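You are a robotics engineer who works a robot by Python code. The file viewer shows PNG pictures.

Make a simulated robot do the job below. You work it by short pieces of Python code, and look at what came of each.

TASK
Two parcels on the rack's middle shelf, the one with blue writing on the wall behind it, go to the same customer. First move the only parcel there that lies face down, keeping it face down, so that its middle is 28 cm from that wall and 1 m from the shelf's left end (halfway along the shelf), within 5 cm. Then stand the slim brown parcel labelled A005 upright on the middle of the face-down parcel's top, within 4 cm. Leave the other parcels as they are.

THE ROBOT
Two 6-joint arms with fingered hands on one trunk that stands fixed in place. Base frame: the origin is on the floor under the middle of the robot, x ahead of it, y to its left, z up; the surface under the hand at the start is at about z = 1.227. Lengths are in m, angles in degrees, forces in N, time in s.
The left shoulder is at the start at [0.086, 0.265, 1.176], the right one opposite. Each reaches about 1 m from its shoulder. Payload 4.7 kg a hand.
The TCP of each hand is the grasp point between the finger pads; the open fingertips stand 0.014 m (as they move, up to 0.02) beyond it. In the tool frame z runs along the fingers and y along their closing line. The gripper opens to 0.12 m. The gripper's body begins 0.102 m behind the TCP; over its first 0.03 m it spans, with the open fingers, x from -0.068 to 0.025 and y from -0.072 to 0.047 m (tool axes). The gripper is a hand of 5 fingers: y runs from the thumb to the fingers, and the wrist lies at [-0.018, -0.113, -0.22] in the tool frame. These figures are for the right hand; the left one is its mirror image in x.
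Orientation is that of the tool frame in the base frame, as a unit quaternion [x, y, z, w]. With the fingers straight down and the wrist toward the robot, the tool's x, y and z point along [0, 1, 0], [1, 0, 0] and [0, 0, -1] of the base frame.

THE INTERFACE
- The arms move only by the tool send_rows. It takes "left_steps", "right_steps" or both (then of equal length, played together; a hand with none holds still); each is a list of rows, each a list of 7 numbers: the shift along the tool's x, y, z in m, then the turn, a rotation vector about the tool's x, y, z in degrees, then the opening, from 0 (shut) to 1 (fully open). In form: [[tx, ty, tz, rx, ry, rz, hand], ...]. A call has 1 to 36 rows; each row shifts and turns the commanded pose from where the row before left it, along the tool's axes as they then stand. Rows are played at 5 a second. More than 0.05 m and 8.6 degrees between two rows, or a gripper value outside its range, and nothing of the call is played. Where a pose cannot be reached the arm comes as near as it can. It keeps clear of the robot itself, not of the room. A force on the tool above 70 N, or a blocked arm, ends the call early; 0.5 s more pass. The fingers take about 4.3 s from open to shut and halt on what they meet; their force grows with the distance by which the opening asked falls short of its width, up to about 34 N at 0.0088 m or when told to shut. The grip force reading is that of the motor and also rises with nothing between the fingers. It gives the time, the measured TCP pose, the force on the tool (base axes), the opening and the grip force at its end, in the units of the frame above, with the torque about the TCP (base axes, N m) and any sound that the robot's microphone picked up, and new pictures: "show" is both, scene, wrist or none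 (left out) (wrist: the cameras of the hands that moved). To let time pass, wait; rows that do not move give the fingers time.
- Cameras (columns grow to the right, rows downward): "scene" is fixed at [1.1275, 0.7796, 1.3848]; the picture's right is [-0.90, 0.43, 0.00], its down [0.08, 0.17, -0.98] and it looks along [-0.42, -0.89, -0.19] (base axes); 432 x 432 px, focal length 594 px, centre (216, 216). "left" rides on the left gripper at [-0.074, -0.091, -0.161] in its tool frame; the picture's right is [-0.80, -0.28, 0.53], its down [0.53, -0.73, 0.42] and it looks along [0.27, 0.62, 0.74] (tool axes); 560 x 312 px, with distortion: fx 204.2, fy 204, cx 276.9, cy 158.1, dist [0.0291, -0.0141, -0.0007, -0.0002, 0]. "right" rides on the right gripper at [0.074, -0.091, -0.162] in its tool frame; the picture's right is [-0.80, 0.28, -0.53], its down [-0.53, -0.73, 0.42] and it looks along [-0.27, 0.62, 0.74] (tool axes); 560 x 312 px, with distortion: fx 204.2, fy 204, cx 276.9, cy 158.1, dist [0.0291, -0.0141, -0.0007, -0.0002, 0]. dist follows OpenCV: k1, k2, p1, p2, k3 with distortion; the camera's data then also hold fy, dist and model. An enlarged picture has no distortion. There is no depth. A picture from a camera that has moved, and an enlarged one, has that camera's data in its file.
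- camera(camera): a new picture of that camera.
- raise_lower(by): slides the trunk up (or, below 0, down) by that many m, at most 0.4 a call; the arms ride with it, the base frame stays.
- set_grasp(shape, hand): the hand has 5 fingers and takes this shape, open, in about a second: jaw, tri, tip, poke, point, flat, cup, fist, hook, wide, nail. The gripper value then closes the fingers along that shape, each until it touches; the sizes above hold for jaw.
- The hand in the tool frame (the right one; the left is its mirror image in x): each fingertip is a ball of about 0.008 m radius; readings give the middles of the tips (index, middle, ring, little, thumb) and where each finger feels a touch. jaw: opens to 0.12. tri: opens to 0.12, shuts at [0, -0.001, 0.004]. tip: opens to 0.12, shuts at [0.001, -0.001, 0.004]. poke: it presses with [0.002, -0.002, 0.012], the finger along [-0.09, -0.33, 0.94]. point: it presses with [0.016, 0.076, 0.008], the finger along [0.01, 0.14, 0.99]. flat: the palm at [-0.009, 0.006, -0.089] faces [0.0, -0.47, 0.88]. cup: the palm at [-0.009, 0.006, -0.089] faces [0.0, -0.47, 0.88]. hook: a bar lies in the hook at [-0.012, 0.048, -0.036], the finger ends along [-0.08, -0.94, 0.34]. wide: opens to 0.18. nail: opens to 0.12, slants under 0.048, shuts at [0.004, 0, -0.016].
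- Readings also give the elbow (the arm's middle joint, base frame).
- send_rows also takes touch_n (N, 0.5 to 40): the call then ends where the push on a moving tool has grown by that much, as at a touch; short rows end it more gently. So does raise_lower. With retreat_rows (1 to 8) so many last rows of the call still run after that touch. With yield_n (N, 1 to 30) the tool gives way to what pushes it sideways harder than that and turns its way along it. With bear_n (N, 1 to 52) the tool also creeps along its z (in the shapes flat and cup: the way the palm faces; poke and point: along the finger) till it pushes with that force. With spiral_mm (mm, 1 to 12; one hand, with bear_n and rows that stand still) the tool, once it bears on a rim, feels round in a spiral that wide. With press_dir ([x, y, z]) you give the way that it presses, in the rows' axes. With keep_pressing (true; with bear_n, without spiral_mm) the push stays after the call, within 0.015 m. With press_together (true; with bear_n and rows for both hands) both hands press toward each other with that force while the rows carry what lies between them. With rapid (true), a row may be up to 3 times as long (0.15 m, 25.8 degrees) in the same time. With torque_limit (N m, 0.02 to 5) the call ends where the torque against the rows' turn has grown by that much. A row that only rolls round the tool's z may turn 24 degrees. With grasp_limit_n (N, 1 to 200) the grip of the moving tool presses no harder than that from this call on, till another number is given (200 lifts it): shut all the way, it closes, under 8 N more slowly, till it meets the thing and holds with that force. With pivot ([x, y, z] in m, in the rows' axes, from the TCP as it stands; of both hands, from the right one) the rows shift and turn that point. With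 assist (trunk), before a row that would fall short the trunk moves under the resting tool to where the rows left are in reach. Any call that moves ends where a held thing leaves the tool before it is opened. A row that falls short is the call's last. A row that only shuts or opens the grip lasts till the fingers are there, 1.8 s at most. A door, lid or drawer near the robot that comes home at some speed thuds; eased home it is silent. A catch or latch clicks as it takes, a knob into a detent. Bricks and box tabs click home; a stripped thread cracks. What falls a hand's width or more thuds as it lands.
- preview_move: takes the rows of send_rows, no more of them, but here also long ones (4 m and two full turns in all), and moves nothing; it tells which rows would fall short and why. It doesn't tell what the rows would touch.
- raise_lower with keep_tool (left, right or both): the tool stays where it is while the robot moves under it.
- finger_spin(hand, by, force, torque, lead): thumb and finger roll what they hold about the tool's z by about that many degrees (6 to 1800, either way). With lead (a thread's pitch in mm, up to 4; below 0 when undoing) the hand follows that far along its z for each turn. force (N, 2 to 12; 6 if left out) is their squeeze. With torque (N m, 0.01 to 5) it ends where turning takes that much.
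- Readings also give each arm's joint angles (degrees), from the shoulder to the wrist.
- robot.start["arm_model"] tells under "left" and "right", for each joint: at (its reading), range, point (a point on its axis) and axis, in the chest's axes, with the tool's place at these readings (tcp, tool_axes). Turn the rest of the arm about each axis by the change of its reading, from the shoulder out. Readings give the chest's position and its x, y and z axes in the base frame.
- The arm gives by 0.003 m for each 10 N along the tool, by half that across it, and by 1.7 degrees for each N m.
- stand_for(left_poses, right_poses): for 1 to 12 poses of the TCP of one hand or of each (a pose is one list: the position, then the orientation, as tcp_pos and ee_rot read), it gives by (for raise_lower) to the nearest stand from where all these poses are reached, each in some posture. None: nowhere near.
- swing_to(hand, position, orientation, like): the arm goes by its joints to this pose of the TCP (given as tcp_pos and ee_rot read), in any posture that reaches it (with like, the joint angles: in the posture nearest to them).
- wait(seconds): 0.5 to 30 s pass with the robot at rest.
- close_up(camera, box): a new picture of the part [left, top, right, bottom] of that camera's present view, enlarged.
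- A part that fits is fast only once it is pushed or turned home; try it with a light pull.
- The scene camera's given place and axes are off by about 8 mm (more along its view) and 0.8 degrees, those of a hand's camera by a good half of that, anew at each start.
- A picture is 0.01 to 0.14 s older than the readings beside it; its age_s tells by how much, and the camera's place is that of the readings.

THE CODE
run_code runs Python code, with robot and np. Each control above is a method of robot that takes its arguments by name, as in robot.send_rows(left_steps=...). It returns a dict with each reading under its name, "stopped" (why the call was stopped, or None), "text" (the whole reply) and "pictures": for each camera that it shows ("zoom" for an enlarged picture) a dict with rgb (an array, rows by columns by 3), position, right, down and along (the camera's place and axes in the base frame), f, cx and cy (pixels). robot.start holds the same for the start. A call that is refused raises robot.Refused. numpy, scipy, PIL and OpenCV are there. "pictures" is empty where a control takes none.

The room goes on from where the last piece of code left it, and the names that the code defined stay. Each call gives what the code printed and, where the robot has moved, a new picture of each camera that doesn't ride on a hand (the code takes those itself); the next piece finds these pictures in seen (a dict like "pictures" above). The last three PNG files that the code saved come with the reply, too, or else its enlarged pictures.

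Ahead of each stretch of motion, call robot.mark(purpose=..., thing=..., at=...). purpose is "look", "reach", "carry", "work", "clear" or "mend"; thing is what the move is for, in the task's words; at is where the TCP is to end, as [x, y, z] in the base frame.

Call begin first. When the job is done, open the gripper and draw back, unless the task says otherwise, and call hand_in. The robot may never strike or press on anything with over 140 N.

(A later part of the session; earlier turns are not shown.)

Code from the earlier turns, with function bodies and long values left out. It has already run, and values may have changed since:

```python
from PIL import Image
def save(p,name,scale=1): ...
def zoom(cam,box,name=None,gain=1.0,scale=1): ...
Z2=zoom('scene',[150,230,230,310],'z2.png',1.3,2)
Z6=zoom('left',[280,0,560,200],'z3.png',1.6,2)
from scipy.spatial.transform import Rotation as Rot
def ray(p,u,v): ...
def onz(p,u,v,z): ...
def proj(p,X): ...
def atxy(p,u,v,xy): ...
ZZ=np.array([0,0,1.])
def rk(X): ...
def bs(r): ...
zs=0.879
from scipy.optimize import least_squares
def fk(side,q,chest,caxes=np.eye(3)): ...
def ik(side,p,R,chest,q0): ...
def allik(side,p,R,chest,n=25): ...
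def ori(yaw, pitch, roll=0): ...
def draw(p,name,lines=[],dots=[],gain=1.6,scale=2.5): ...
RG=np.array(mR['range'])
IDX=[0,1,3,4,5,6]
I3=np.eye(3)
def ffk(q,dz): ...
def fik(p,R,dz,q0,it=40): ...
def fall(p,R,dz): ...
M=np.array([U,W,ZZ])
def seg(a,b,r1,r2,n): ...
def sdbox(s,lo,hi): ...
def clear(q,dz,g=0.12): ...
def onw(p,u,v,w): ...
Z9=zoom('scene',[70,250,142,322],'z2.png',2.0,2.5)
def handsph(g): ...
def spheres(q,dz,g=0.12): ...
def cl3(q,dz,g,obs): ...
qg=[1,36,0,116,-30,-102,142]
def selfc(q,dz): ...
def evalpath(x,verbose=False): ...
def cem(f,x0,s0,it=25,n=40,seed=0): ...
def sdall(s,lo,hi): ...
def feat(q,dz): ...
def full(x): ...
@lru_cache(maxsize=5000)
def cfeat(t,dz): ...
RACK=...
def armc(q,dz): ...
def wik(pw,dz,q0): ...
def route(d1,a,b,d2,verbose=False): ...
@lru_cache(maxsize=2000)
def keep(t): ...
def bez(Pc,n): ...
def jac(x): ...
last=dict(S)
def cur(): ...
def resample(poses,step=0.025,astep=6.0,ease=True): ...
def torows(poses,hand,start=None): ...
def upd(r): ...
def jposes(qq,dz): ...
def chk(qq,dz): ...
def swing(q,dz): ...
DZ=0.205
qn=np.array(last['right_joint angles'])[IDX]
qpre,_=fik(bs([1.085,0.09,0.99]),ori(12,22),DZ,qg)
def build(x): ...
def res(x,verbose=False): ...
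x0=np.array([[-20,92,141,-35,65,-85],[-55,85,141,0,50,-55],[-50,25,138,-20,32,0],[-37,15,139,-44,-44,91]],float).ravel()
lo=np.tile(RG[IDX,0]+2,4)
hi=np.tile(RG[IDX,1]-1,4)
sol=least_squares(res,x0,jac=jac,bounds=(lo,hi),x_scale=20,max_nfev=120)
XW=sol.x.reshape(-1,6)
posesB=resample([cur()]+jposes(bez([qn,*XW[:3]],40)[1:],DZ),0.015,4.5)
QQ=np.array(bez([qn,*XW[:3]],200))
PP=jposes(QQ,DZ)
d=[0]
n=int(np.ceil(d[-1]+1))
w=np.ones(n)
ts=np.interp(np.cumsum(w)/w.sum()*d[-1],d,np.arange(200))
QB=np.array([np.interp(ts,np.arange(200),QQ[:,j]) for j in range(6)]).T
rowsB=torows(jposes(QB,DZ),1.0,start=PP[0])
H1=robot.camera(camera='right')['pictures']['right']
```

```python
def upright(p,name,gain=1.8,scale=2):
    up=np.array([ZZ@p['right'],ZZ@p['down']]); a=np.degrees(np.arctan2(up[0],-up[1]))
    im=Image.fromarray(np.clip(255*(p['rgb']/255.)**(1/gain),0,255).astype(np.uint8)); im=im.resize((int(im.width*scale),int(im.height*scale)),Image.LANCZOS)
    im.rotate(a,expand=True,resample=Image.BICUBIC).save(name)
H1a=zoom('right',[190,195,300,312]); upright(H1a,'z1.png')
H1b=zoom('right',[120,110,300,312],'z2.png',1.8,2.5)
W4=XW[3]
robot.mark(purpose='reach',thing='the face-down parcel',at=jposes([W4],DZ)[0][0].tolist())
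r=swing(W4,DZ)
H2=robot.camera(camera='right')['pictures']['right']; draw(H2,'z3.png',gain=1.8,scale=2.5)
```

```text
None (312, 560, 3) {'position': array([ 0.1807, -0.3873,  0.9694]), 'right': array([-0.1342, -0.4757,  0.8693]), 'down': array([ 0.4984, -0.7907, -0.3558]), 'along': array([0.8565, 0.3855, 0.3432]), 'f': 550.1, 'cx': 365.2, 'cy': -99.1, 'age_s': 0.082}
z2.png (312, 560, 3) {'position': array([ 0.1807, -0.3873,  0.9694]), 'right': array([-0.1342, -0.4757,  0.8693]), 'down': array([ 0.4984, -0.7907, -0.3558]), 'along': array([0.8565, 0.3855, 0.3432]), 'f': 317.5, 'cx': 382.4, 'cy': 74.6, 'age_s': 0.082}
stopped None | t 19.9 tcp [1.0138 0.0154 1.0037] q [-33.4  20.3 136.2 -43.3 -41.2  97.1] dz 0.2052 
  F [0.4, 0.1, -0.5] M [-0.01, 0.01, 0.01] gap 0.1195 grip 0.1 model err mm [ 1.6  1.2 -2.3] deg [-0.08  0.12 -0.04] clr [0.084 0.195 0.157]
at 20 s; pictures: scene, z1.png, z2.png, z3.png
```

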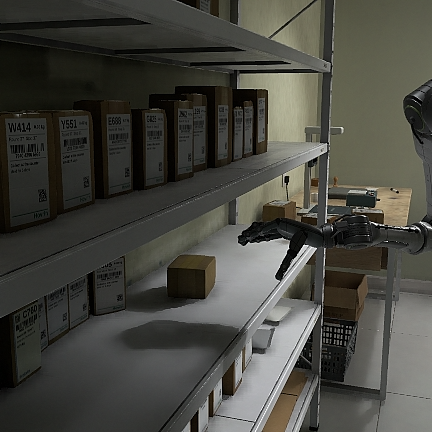

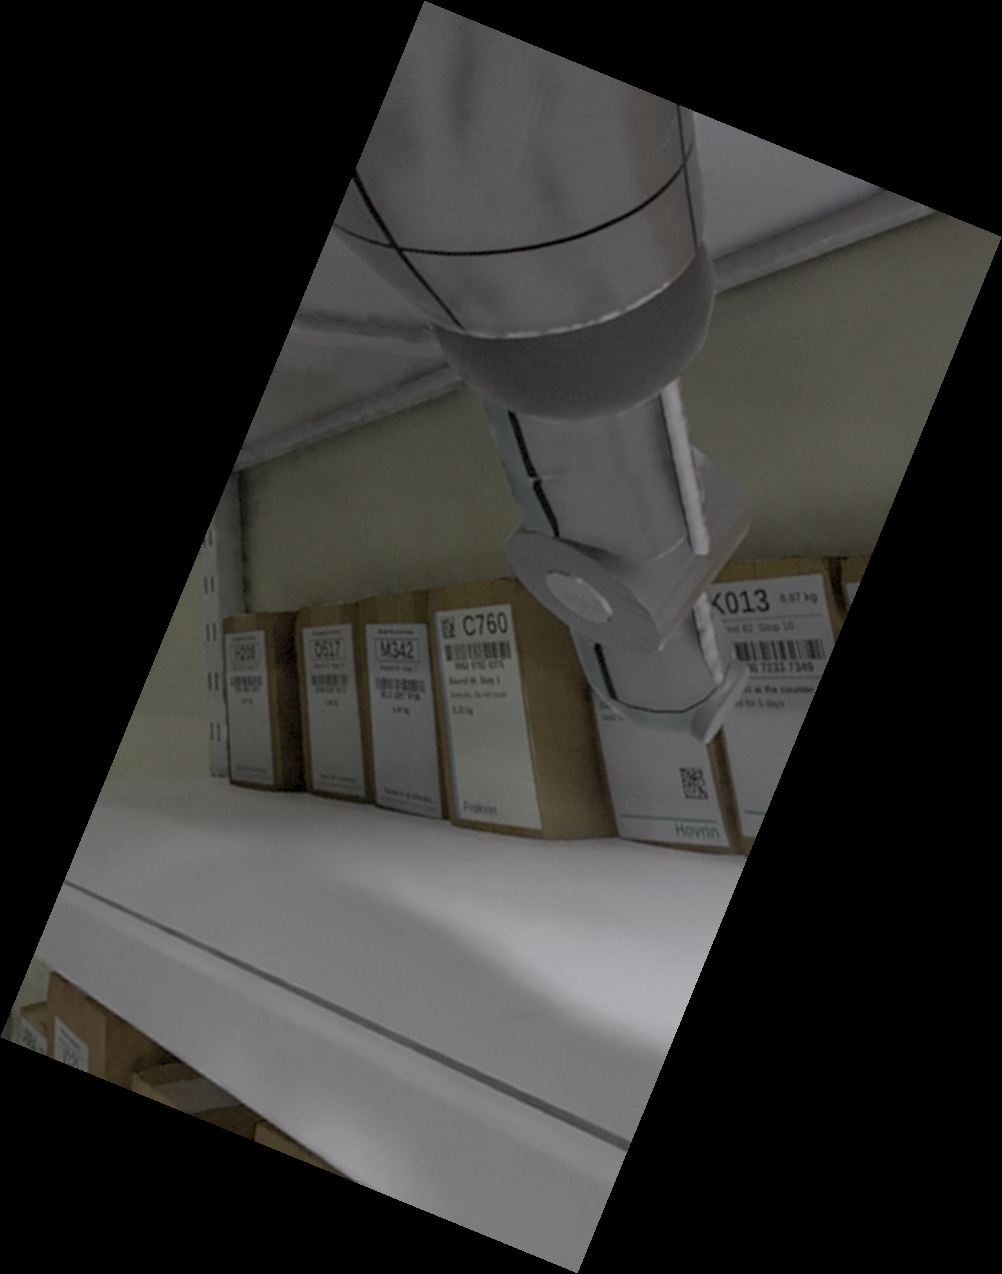

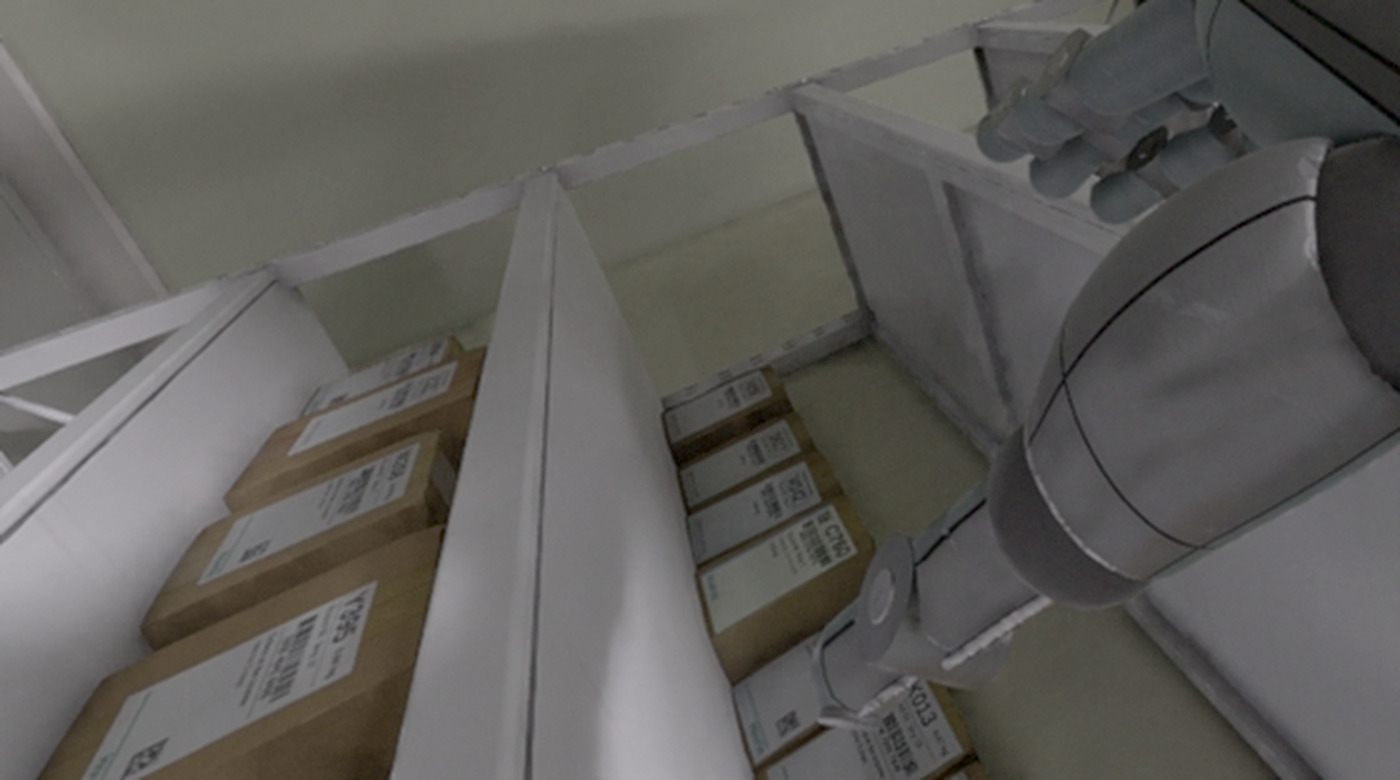

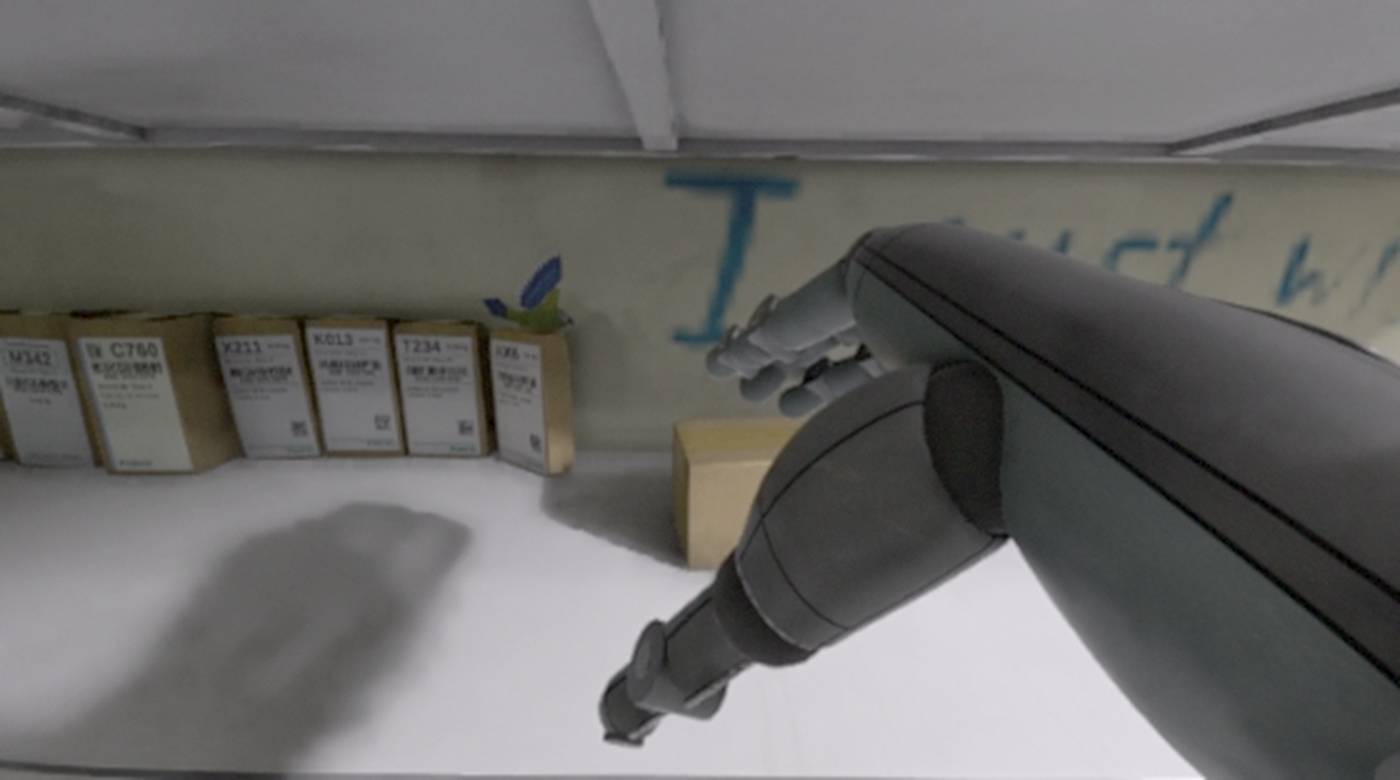

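```python
H2a=zoom('right',[150,95,290,200],'z1.png',1.6,2.5)
H2b=zoom('right',[215,160,335,235],'z2.png',1.2,2.5)
H2c=zoom('right',[180,98,250,150],'z3.png',1.7,2.5)
```

```text
z1.png (312, 560, 3) {'position': array([ 0.2765, -0.3345,  1.0915]), 'right': array([-0.7086, -0.7054,  0.0198]), 'down': array([-0.1854,  0.159 , -0.9697]), 'along': array([ 0.6808, -0.6908, -0.2434]), 'f': 607.5, 'cx': 447.4, 'cy': 187.1, 'age_s': 0.087}
z2.png (312, 560, 3) {'position': array([ 0.2765, -0.3345,  1.0915]), 'right': array([-0.7086, -0.7054,  0.0198]), 'down': array([-0.1854,  0.159 , -0.9697]), 'along': array([ 0.6808, -0.6908, -0.2434]), 'f': 850.3, 'cx': 287.9, 'cy': -8.1, 'age_s': 0.087}
z3.png (312, 560, 3) {'position': array([ 0.2765, -0.3345,  1.0915]), 'right': array([-0.7086, -0.7054,  0.0198]), 'down': array([-0.1854,  0.159 , -0.9697]), 'along': array([ 0.6808, -0.6908, -0.2434]), 'f': 1226.6, 'cx': 649.8, 'cy': 360.0, 'age_s': 0.087}
at 20 s; pictures: z1.png, z2.png, z3.png
```

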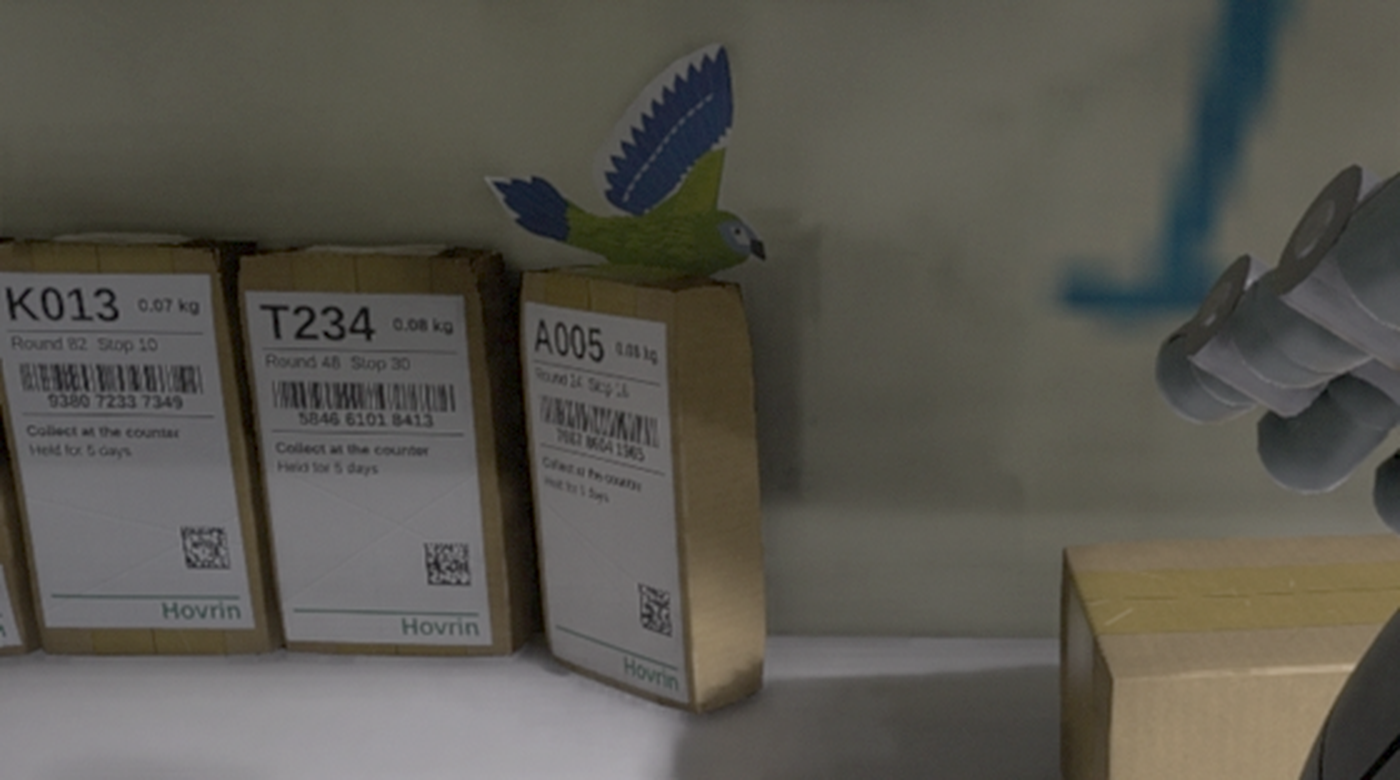

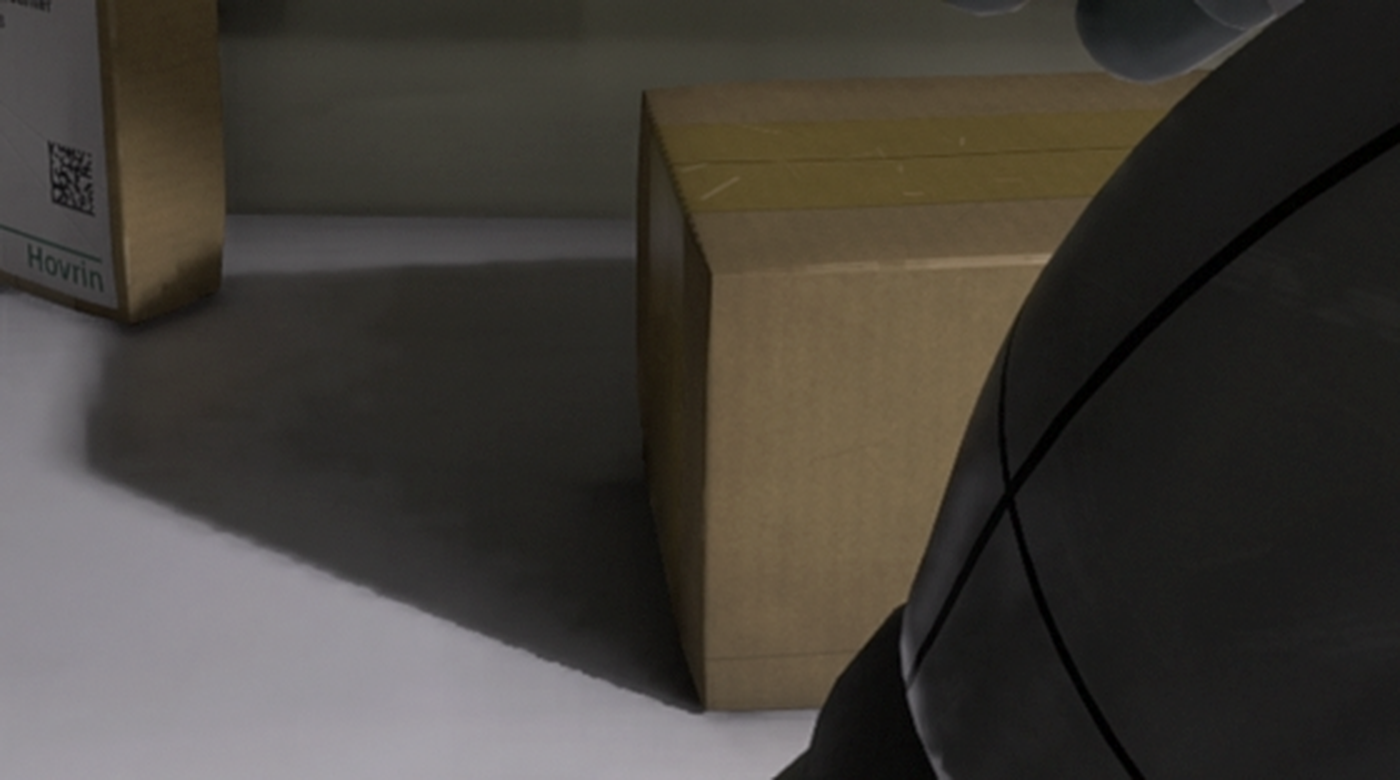

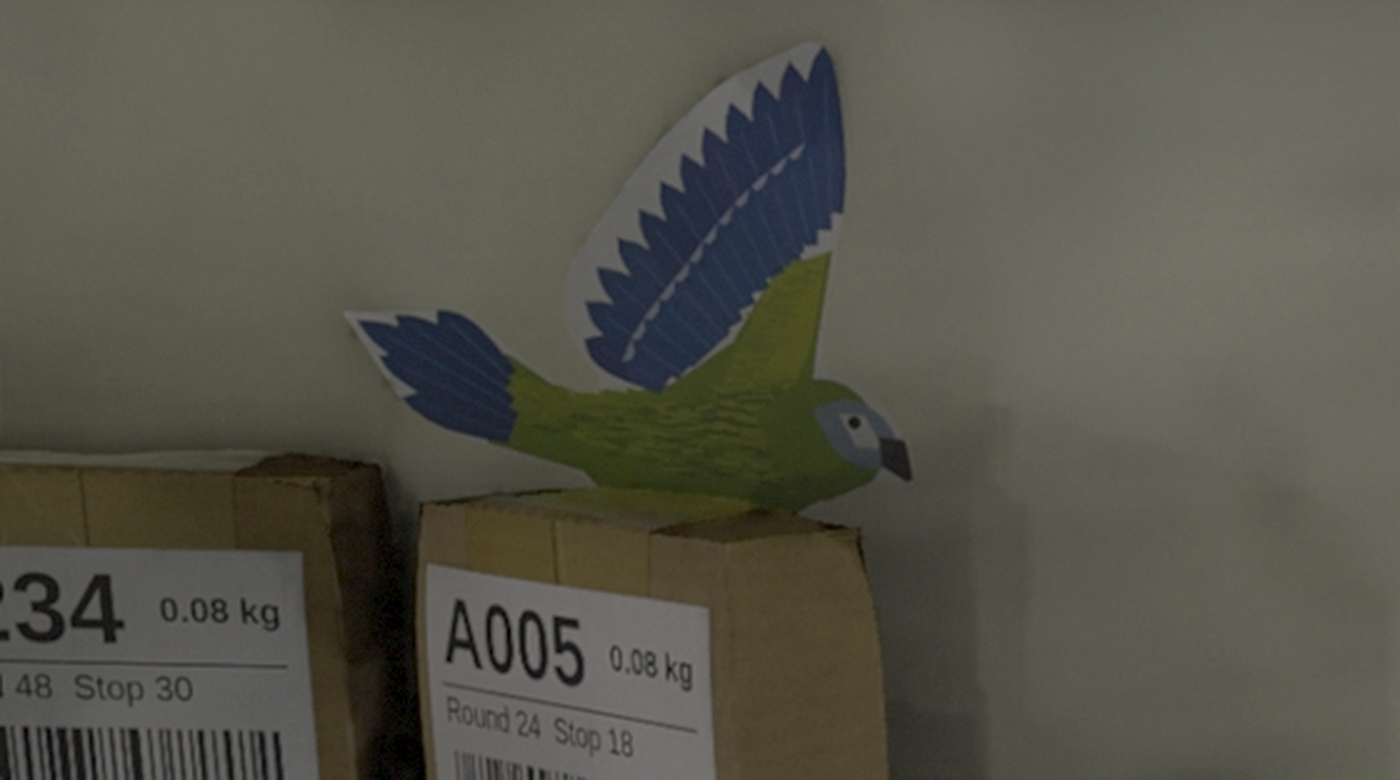

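```python
def tri(*obs):
    A_=np.zeros((3,3));b=np.zeros(3);rs=[]
    for p,u,v in obs:
        o,d=ray(p,u,v); Mx=I3-np.outer(d,d); A_+=Mx; b+=Mx@o; rs.append((o,Mx))
    X=np.linalg.solve(A_,b); return rk(X).round(4),[round(float(np.linalg.norm(m@(X-o))),4) for o,m in rs]
s=2.5
print('box FL bottom',tri((H2b,705/s,712/s),(Z2,595/2,748/2)),rk(onz(H2b,705/s,712/s,zs)))
print('box FL top',tri((H2b,712/s,273/s),(Z2,595/2,433/2)))
print('box BL top',tri((H2b,643/s,92/s),(Z2,188/2,408/2)))
print('A front bottom',tri((H2a,696/s,713/s),(Z9,836/s,893/s)),rk(onz(H2a,696/s,713/s,zs)))
print('A left bottom',tri((H2a,551/s,657/s),(Z9,372/s,992/s)),rk(onz(H2a,551/s,657/s,zs)))
print('A right bottom',rk(onz(H2a,763/s,690/s,zs)))
print('A label top right',tri((H2a,666/s,323/s),(Z9,802/s,117/s)))
print('A top',rk(atxy(H2a,675/s,291/s,onz(H2a,696/s,713/s,zs))))
print('T234',rk(onz(H2a,513/s,655/s,zs)),rk(onz(H2a,285/s,650/s,zs)),tri((H2a,513/s,655/s),(Z9,287/s,1030/s)))
print('back edge',rk(onz(H2a,775/s,635/s,zs)),rk(onz(H2a,1055/s,638/s,zs)))
print('front seam',rk(onz(H2,100/s,772/s,zs)),rk(onz(H2,700/s,776/s,zs)),rk(onz(H2,1100/s,777/s,zs)))
print('rear beam bottom',onw(H2,800/s,158/s,0.42),'crossbar',onw(H2,660/s,150/s,0.40),onw(H2,1190/s,153/s,0.40),onw(H2,135/s,138/s,0.40),'board underside',onw(H2,800/s,140/s,0.40))
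print('left post/seam',tri((H1b,556/s,175/s),(Z6,432/2,105/2)))
```

```text
box FL bottom (array([1.0158, 0.1746, 0.8756]), [0.0042, 0.0042]) [1.0152 0.1617 0.879 ]
box FL top (array([1.0154, 0.1756, 0.9567]), [0.002, 0.002])
box BL top (array([1.001 , 0.2761, 0.9576]), [0.0019, 0.0019])
A front bottom (array([0.8719, 0.3326, 0.8785]), [0.0028, 0.0028]) [0.8735 0.3247 0.879 ]
A left bottom (array([0.8046, 0.3805, 0.8793]), [0.0024, 0.0024]) [0.806  0.3749 0.879 ]
A right bottom [0.8919 0.346  0.879 ]
A label top right (array([0.868 , 0.3334, 1.0139]), [0.0008, 0.0008])
A top [0.8737 0.3248 1.0249]
T234 [0.7913 0.3763 0.879 ] [0.705  0.3779 0.879 ] (array([0.7881, 0.3861, 0.8779]), [0.0026, 0.0026])
back edge [0.8845 0.402  0.879 ] [0.9948 0.4035 0.879 ]
front seam [0.7661 0.0093 0.879 ] [1.0197 0.0106 0.879 ] [1.1938 0.0117 0.879 ]
rear beam bottom [1.1271 0.42   1.2043] crossbar [0.981  0.4    1.2049] [1.5179 0.4    1.2115] [0.4618 0.4    1.2026] board underside [1.1219 0.4    1.217 ]
left post/seam (array([0.012 , 0.0114, 0.8789]), [0.0004, 0.0004])
at 20 s; pictures: none, as the robot has not moved
```

```python
zs=0.878
RACK[5]=([-1,0.41,0],[3,0.6,3]); RLO=np.array([b[0] for b in RACK]);RHI=np.array([b[1] for b in RACK])
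OFF=np.array([0.0018,0.0015,-0.002])
def hd(yaw): a=np.radians(yaw); return np.array([-np.sin(a),np.cos(a),0])
def slerp(Ra,Rb,t): return Ra@Rot.from_rotvec(Rot.from_matrix(Ra.T@Rb).as_rotvec()*t).as_matrix()
def obb(s,c,yaw,half):
    h=hd(yaw); r=np.array([h[1],-h[0],0]); d=s[:,:3]-c
    return sdbox(np.c_[d@r,d@h,d[:,2],s[:,3]],-np.array(half),np.array(half))
def sim(poses,g,obs=[],every=1):
    q=np.array(last['right_joint angles']); gs=np.broadcast_to(g,len(poses))
    for i,((p,R),g_) in enumerate(zip(poses,gs)):
        q,e=fik(p-OFF,R,DZ,q); h,a=spheres(q,DZ,float(g_)); sp=np.r_[h,a]; sp[:,:3]+=M@OFF
        if i%every==0 or i==len(poses)-1:
            print(i,rk(p).round(3),q[IDX].round(0),'' if e<1e-3 else 'IKERR','shelf %.3f beam %.3f wall %.3f'%(sdbox(sp,*RACK[0]).min(),min(sdbox(sp,*RACK[1]).min(),sdbox(sp,*RACK[2]).min()),sdbox(sp,*RACK[5]).min()),[round(float(obb(sp,*o).min()),3) for o in obs])
Bc=np.array([1.0775,0.2286,0.9175]); Byaw=8.2; Bh=[0.0705,0.051,0.0395]
G=Bc-0.026*hd(Byaw); G[2]=0.939; RG_=ori(Byaw,22)
pre=G-0.05*hd(Byaw)+[0,0,0.008]
p0,R0=cur()
pts_=bez([rk(p0),pre-0.06*hd(Byaw)+[0,0,0.03],pre],20)
poses=resample([(bs(x),slerp(R0,RG_,t)) for x,t in zip(pts_,np.linspace(0,1,20))],0.022,6.5)
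sim(poses,0.18,[(Bc,Byaw,Bh)])
r=upd(robot.set_grasp(shape='wide',hand='right')) if robot.mark(purpose='reach',thing='the face-down parcel',at=bs(G).tolist()) is not False else None
print(last['right_fingertips']); print(robot.preview_move(right_steps=torows(poses,1.0))['text'])
```

```text
0 [1.021 0.022 1.001] [-33.  21. 135. -46. -43. 101.]  shelf 0.075 beam 0.089 wall 0.299 [0.101]
1 [1.035 0.036 0.996] [-32.  21. 133. -49. -45. 109.]  shelf 0.063 beam 0.096 wall 0.289 [0.09]
2 [1.047 0.05  0.991] [-31.  21. 131. -52. -49. 116.]  shelf 0.055 beam 0.104 wall 0.279 [0.079]
3 [1.057 0.063 0.986] [-30.  21. 129. -53. -53. 122.]  shelf 0.051 beam 0.112 wall 0.269 [0.069]
4 [1.066 0.076 0.981] [-28.  20. 127. -54. -57. 127.]  shelf 0.050 beam 0.121 wall 0.261 [0.059]
5 [1.074 0.089 0.976] [-26.  20. 125. -55. -61. 131.]  shelf 0.050 beam 0.120 wall 0.253 [0.05]
6 [1.08  0.102 0.971] [-23.  20. 123. -55. -65. 135.]  shelf 0.051 beam 0.109 wall 0.247 [0.04]
7 [1.084 0.114 0.966] [-21.  20. 122. -54. -69. 139.]  shelf 0.052 beam 0.100 wall 0.241 [0.034]
8 [1.087 0.125 0.96 ] [-18.  20. 119. -53. -74. 143.]  shelf 0.047 beam 0.092 wall 0.236 [0.031]
9 [1.089 0.137 0.955] [-15.  20. 117. -52. -78. 146.]  shelf 0.034 beam 0.086 wall 0.232 [0.026]
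10 [1.089 0.148 0.95 ] [-12.  20. 115. -51. -83. 150.]  shelf 0.022 beam 0.084 wall 0.229 [0.024]
11 [1.088 0.153 0.947] [-11.  20. 114. -50. -85. 152.]  shelf 0.015 beam 0.083 wall 0.227 [0.024]
stopped None | t 20.8 tcp [1.014  0.0154 1.0041] q [-33.4  20.4 136.2 -43.2 -41.3  97. ] dz 0.2052 
  F [0.0, -0.7, -0.5] M [0.0, 0.0, 0.01] gap 0.1724 grip 0.0 model err mm [ 1.7  1.5 -1.6] deg [-0.01  0.08 -0.15] clr [0.084 0.194 0.157]
[[0.0074, 0.0972, -0.0183], [-0.0128, 0.0956, -0.0171], [-0.0331, 0.098, -0.0211], [-0.0539, 0.09, -0.0418], [-0.0007, -0.099, -0.0187]]
every row is in reach
right fingertips at the last pose, as now bent (base frame): [[0.38, -0.682, 0.96], [0.375, -0.678, 0.941], [0.365, -0.673, 0.924], [0.348, -0.649, 0.912], [0.495, -0.522, 0.953]]
at 21 s; pictures: scene
```

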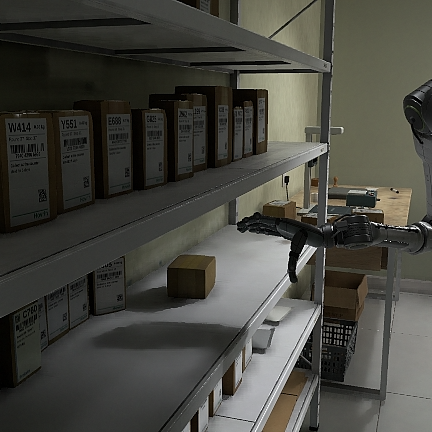

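```python
r=upd(robot.send_rows(right_steps=torows(poses,1.0))); CMD=poses[-1]
def boxlines(c,yaw,half,col='red'):
    h=hd(yaw); r=np.array([h[1],-h[0],0]); L=[]
    import itertools
    V={s:bs(c+s[0]*half[0]*r+s[1]*half[1]*h+[0,0,s[2]*half[2]]) for s in itertools.product([-1,1],repeat=3)}
    for a,b in itertools.combinations(V,2):
        if sum(x!=y for x,y in zip(a,b))==1: L.append((V[a],V[b],col))
    return L
Acn=np.array([0.848,0.365,0.951]); Ayaw=54; Ah=[0.015,0.042,0.073]
def tipdots(): p,R=cur(); return [(p+R@np.array(t),0.008) for t in last['right_fingertips']]
H3=robot.camera(camera='right')['pictures']['right']; draw(H3,'z1.png',boxlines(Bc,Byaw,Bh)+boxlines(Acn,Ayaw,Ah),tipdots(),gain=1.5)
Z=zoom('scene',[150,190,300,340]); draw(Z,'z2.png',boxlines(Bc,Byaw,Bh),tipdots(),gain=1.6)
```

```text
stopped None | t 24.4 tcp [1.0874 0.1548 0.9475] q [-10.7  20.4 113.6 -50.1 -84.6 152.5] dz 0.2035 
  F [-0.6, 0.1, 0.1] M [-0.01, 0.0, 0.03] gap 0.1797 grip 0.0 model err mm [2.6 1.5 0.5] deg [ 0.04  0.14 -0.07] clr [0.015 0.101 0.176]
   {"right joints allow a turn about the tool's z of": [20.0, -170.0]}
None (432, 432, 3) {'position': array([1.1275, 0.7796, 1.3848]), 'right': array([-0.9035,  0.4285,  0.    ]), 'down': array([ 0.0801,  0.1688, -0.9824]), 'along': array([-0.4209, -0.8876, -0.1869]), 'f': 1709.2, 'cx': 190.1, 'cy': 74.9, 'age_s': 0.094}
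at 24 s; pictures: scene, z1.png, z2.png
```

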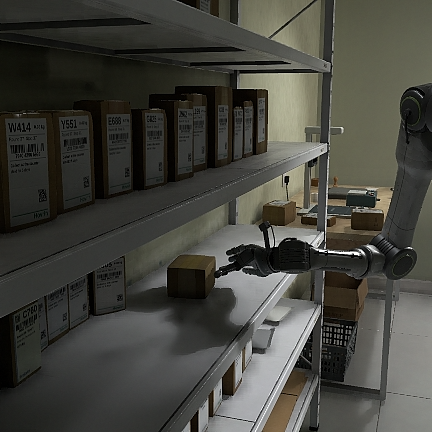

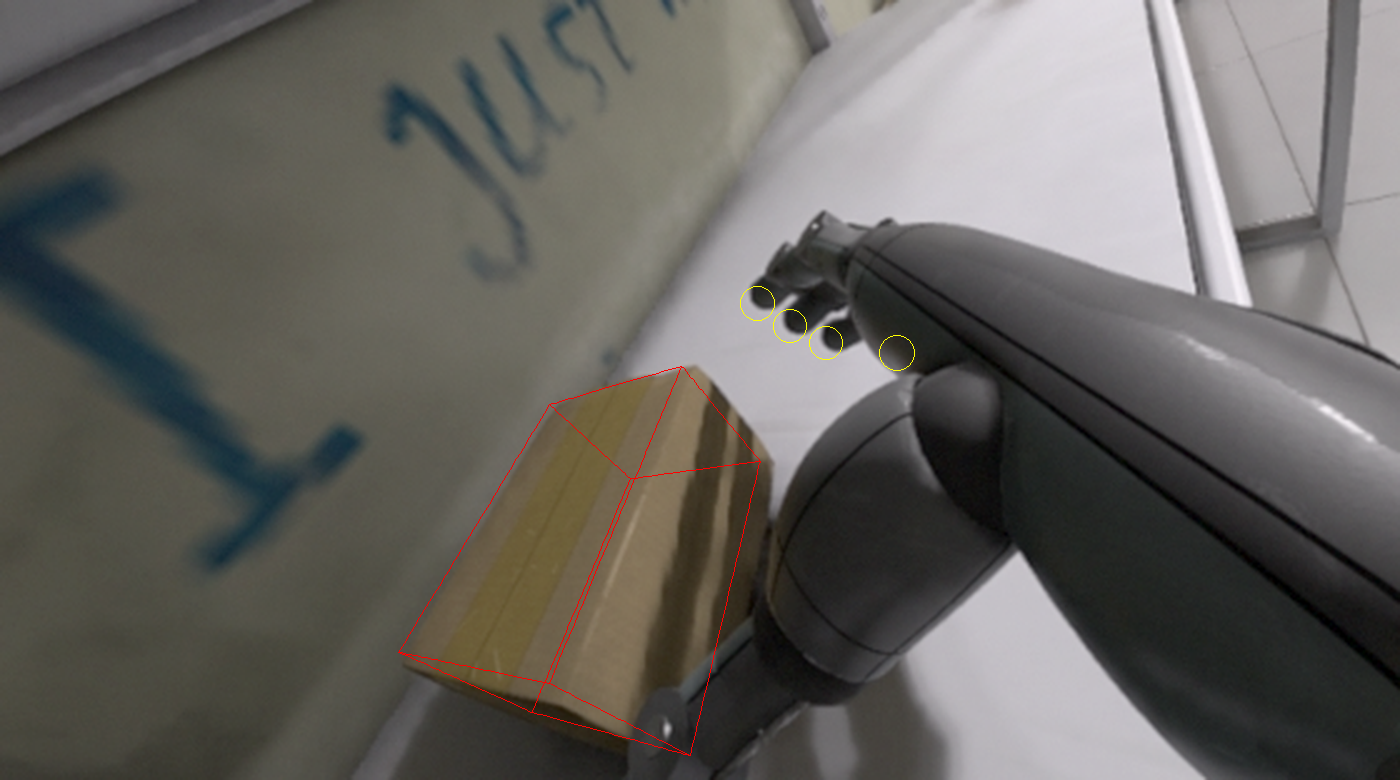

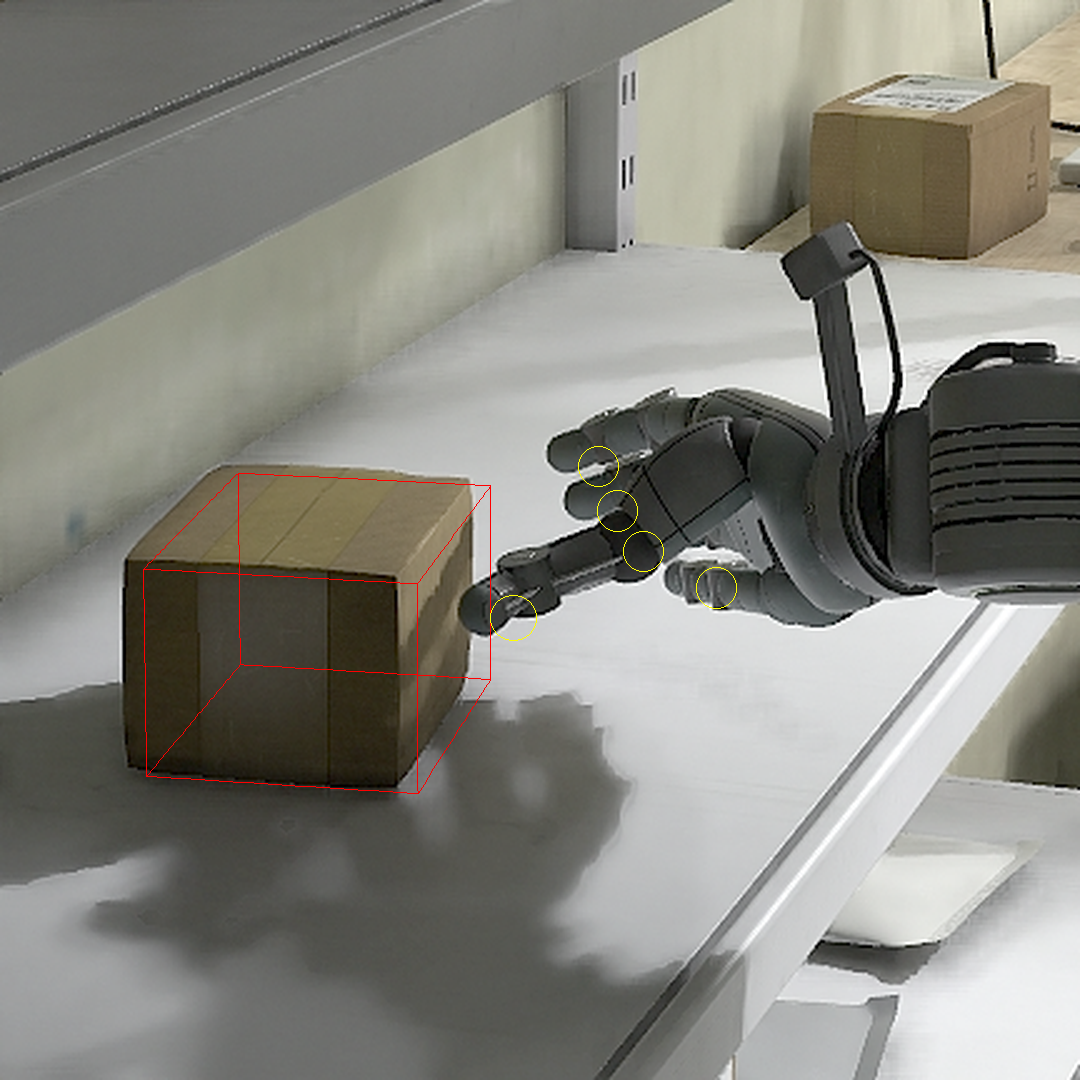

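```python
s=2.5; Zs3=Z
td=[t[0] for t in tipdots()]
known=[(Zs3,'s',566/s,452/s,td[0]),(Zs3,'s',585/s,499/s,td[1]),(Zs3,'s',683/s,578/s,td[3]),(Zs3,'s',483/s,609/s,td[4]),(H3,'h',764/s,293/s,td[0]),(H3,'h',797/s,317/s,td[1]),(H3,'h',835/s,335/s,td[2])]
tracks={'FLb':[(H2b,'h',705/s,712/s),(Z2,'s',595/2,748/2)],
'FLt':[(H2b,'h',712/s,273/s),(Z2,'s',595/2,433/2),(H3,'h',548/s,702/s)],
'BLt':[(H2b,'h',643/s,92/s),(Z2,'s',188/2,408/2),(H3,'h',402/s,662/s)],
'FRt':[(Z2,'s',706/2,287/2),(H3,'h',694/s,366/s)],
'BRt':[(Z2,'s',330/2,266/2),(H3,'h',553/s,405/s)],
'AFb':[(H2a,'h',696/s,713/s),(Z9,'s',836/s,893/s)],
'ALb':[(H2a,'h',551/s,657/s),(Z9,'s',372/s,992/s)],
'Alab':[(H2a,'h',666/s,323/s),(Z9,'s',802/s,117/s)],
'T234':[(H2a,'h',513/s,655/s),(Z9,'s',287/s,1030/s)],
'Ifoot':[(H2,'h',673/s,338/s),(H3,'h',204/s,566/s)],
'Itop':[(H2,'h',797/s,187/s),(H3,'h',108/s,182/s)]}
def corr(p,x):
    Rc=np.c_[p['right'],p['down'],p['along']]; Rn=Rc@Rot.from_rotvec(x[3:]).as_matrix()
    o=dict(p); o.update(position=p['position']+Rc@x[:3],right=Rn[:,0],down=Rn[:,1],along=Rn[:,2]); return o
def ba():
    names=list(tracks); X0=np.concatenate([bs(tri(*[(p,u,v) for p,k,u,v in tracks[n]])[0]) for n in names])
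    def f(x):
        c={'s':x[:6],'h':x[6:12]}; r=list(x[:12]/np.array([.006,.006,.012,.01,.01,.01,.003,.003,.006,.006,.006,.006]))
        def e(p,k,u,v,X,sg):
            o,d=ray(corr(p,c[k]),u,v); return list(np.cross(d,X-o)/sg)
        for p,k,u,v,X in known: r+=e(p,k,u,v,X,0.002)
        for i,n in enumerate(names):
            for p,k,u,v in tracks[n]: r+=e(p,k,u,v,x[12+3*i:15+3*i],0.003 if n[0]=='I' else 0.0012)
        return np.array(r)
    so=least_squares(f,np.r_[np.zeros(12),X0],x_scale=0.01); print('cost',so.cost,so.x[:6],so.x[6:12])
    for i,n in enumerate(names): print(n,rk(so.x[12+3*i:15+3*i]))
    return so.x[:6],so.x[6:12]
CS,CH=ba()
```

```text
cost 3.7321728183979146 [ 0.0004 -0.0006  0.0007 -0.003   0.0071 -0.0023] [-0.0011  0.0022  0.0063 -0.0022 -0.0037  0.0008]
FLb [1.0128 0.1628 0.8773]
FLt [1.012  0.1633 0.9574]
BLt [0.9987 0.2625 0.9565]
FRt [1.1502 0.1817 0.9562]
BRt [1.1351 0.2813 0.9573]
AFb [0.8728 0.3212 0.878 ]
ALb [0.8066 0.3696 0.8782]
Alab [0.8697 0.322  1.0111]
T234 [0.7903 0.3754 0.8767]
Ifoot [0.993  0.3943 1.0122]
Itop [1.1231 0.4212 1.1695]
at 24 s; pictures: none, as the robot has not moved
```

```python
Bc=np.array([1.074,0.2225,0.9175]); Byaw=7.9; Bh=[0.0695,0.05,0.0395]
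G=Bc-0.021*hd(Byaw); G[2]=0.938; RG_=ori(Byaw,22)
def go(poses,hand,**kw):
    global CMD
    r=upd(robot.send_rows(right_steps=torows(poses,hand,start=CMD),**kw))
    CMD=poses[-1] if r['stopped'] is None else cur()
    return r
poses=resample([CMD,(bs(G),RG_)],0.015,5)
robot.mark(purpose='reach',thing='the face-down parcel',at=bs(G).tolist())
r=go(poses+[poses[-1]],[1.0]*(len(poses)-2)+[0.96,0.92,0.6],grasp_limit_n=18)
print(r['text'])
H4=corr(robot.camera(camera='right')['pictures']['right'],CH); draw(H4,'z1.png',boxlines(Bc,Byaw,Bh),tipdots(),gain=1.5)
Z=corr(zoom('scene',[150,210,270,330]),CS); draw(Z,'z2.png',boxlines(Bc,Byaw,Bh),tipdots(),gain=1.6)
```

```text
stopped stopped in row 6 (right hand): the held thing left the tool; the commanded pose is now the measured one | t 26.8 tcp [1.0741 0.2031 0.938 ] q [ -5.3  23.4 105.6 -47.4 -83.3 154.8] dz 0.2035 
  F [-1.4, 0.0, -0.9] M [0.0, -0.01, 0.01] gap 0.1654 grip 5.2 model err mm [ 2.2  2.6 -0.2] deg [ 0.08  0.09 -0.1 ] clr [0.006 0.075 0.198]
   {'right_touch': [[0.0092, 0.0754, -0.0347], None, None, None, [0.0022, -0.0696, -0.0142]], "right joints allow a turn about the tool's z of": [20.0, -280.0], 'stopped in row 6 (right hand)': 'the held thing left the tool; the commanded pose is now the measured one'}
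time: 26.8
left_tcp_pos: [0.6868, 0.4947, 1.2568]
left_ee_rot: [0.708, 0.706, -0.001, -0.001]
left_force: [0.8, -1.2, -0.9]
left_moment: [0.02, -0.02, -0.01]
left_finger_gap: 0.1196
left_gripper_force: 0.0
left_shape: jaw
left_fingertips: [[-0.0068, 0.0683, 0.0039], [0.0136, 0.0681, 0.0042], [0.0335, 0.0688, 0.0001], [0.0512, 0.067, -0.0219], [-0.0001, -0.0689, 0.0031]]
left_joint angles: [44.5, 56.5, 0.0, 97.1, 53.9, -100.2, 17.8]
left_elbow: [0.3424, 0.5869, 1.2556]
right_tcp_pos: [0.4934, -0.6377, 0.938]
right_ee_rot: [0.787, -0.26, 0.533, 0.173]
right_force: [-1.4, 0.0, -0.9]
right_moment: [0.0, -0.01, 0.01]
right_finger_gap: 0.1654
right_gripper_force: 5.2
right_shape: wide
right_fingertips: [[0.007, 0.0876, -0.01], [-0.0133, 0.0885, -0.0106], [-0.0334, 0.085, -0.0108], [-0.0516, 0.0817, -0.0344], [-0.0009, -0.0874, -0.0095]]
right_touch: [[0.0092, 0.0754, -0.0347], -, -, -, [0.0022, -0.0696, -0.0142]]
right_joint angles: [-5.3, 23.4, 0.0, 105.6, -47.4, -83.3, 154.8]
right_elbow: [0.061, -0.435, 0.9831]
right joints allow a turn about the tool's z of: [20.0, -280.0]
trunk travel left (down, up): [-0.851, 0.089]
chest position: [0.0039, 0.0002, 1.3732]
chest axes: [[1.0, 0.0, -0.0031], [0.0, 1.0, -0.0005], [0.0031, 0.0005, 1.0]]
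stopped in row 6 (right hand): the held thing left the tool; the commanded pose is now the measured one
None (432, 432, 3) {'position': array([1.1275, 0.7796, 1.3848]), 'right': array([-0.9035,  0.4285,  0.    ]), 'down': array([ 0.0801,  0.1688, -0.9824]), 'along': array([-0.4209, -0.8876, -0.1869]), 'f': 2136.4, 'cx': 237.6, 'cy': 21.6, 'age_s': 0.083}
at 27 s; pictures: scene, z1.png, z2.png
```

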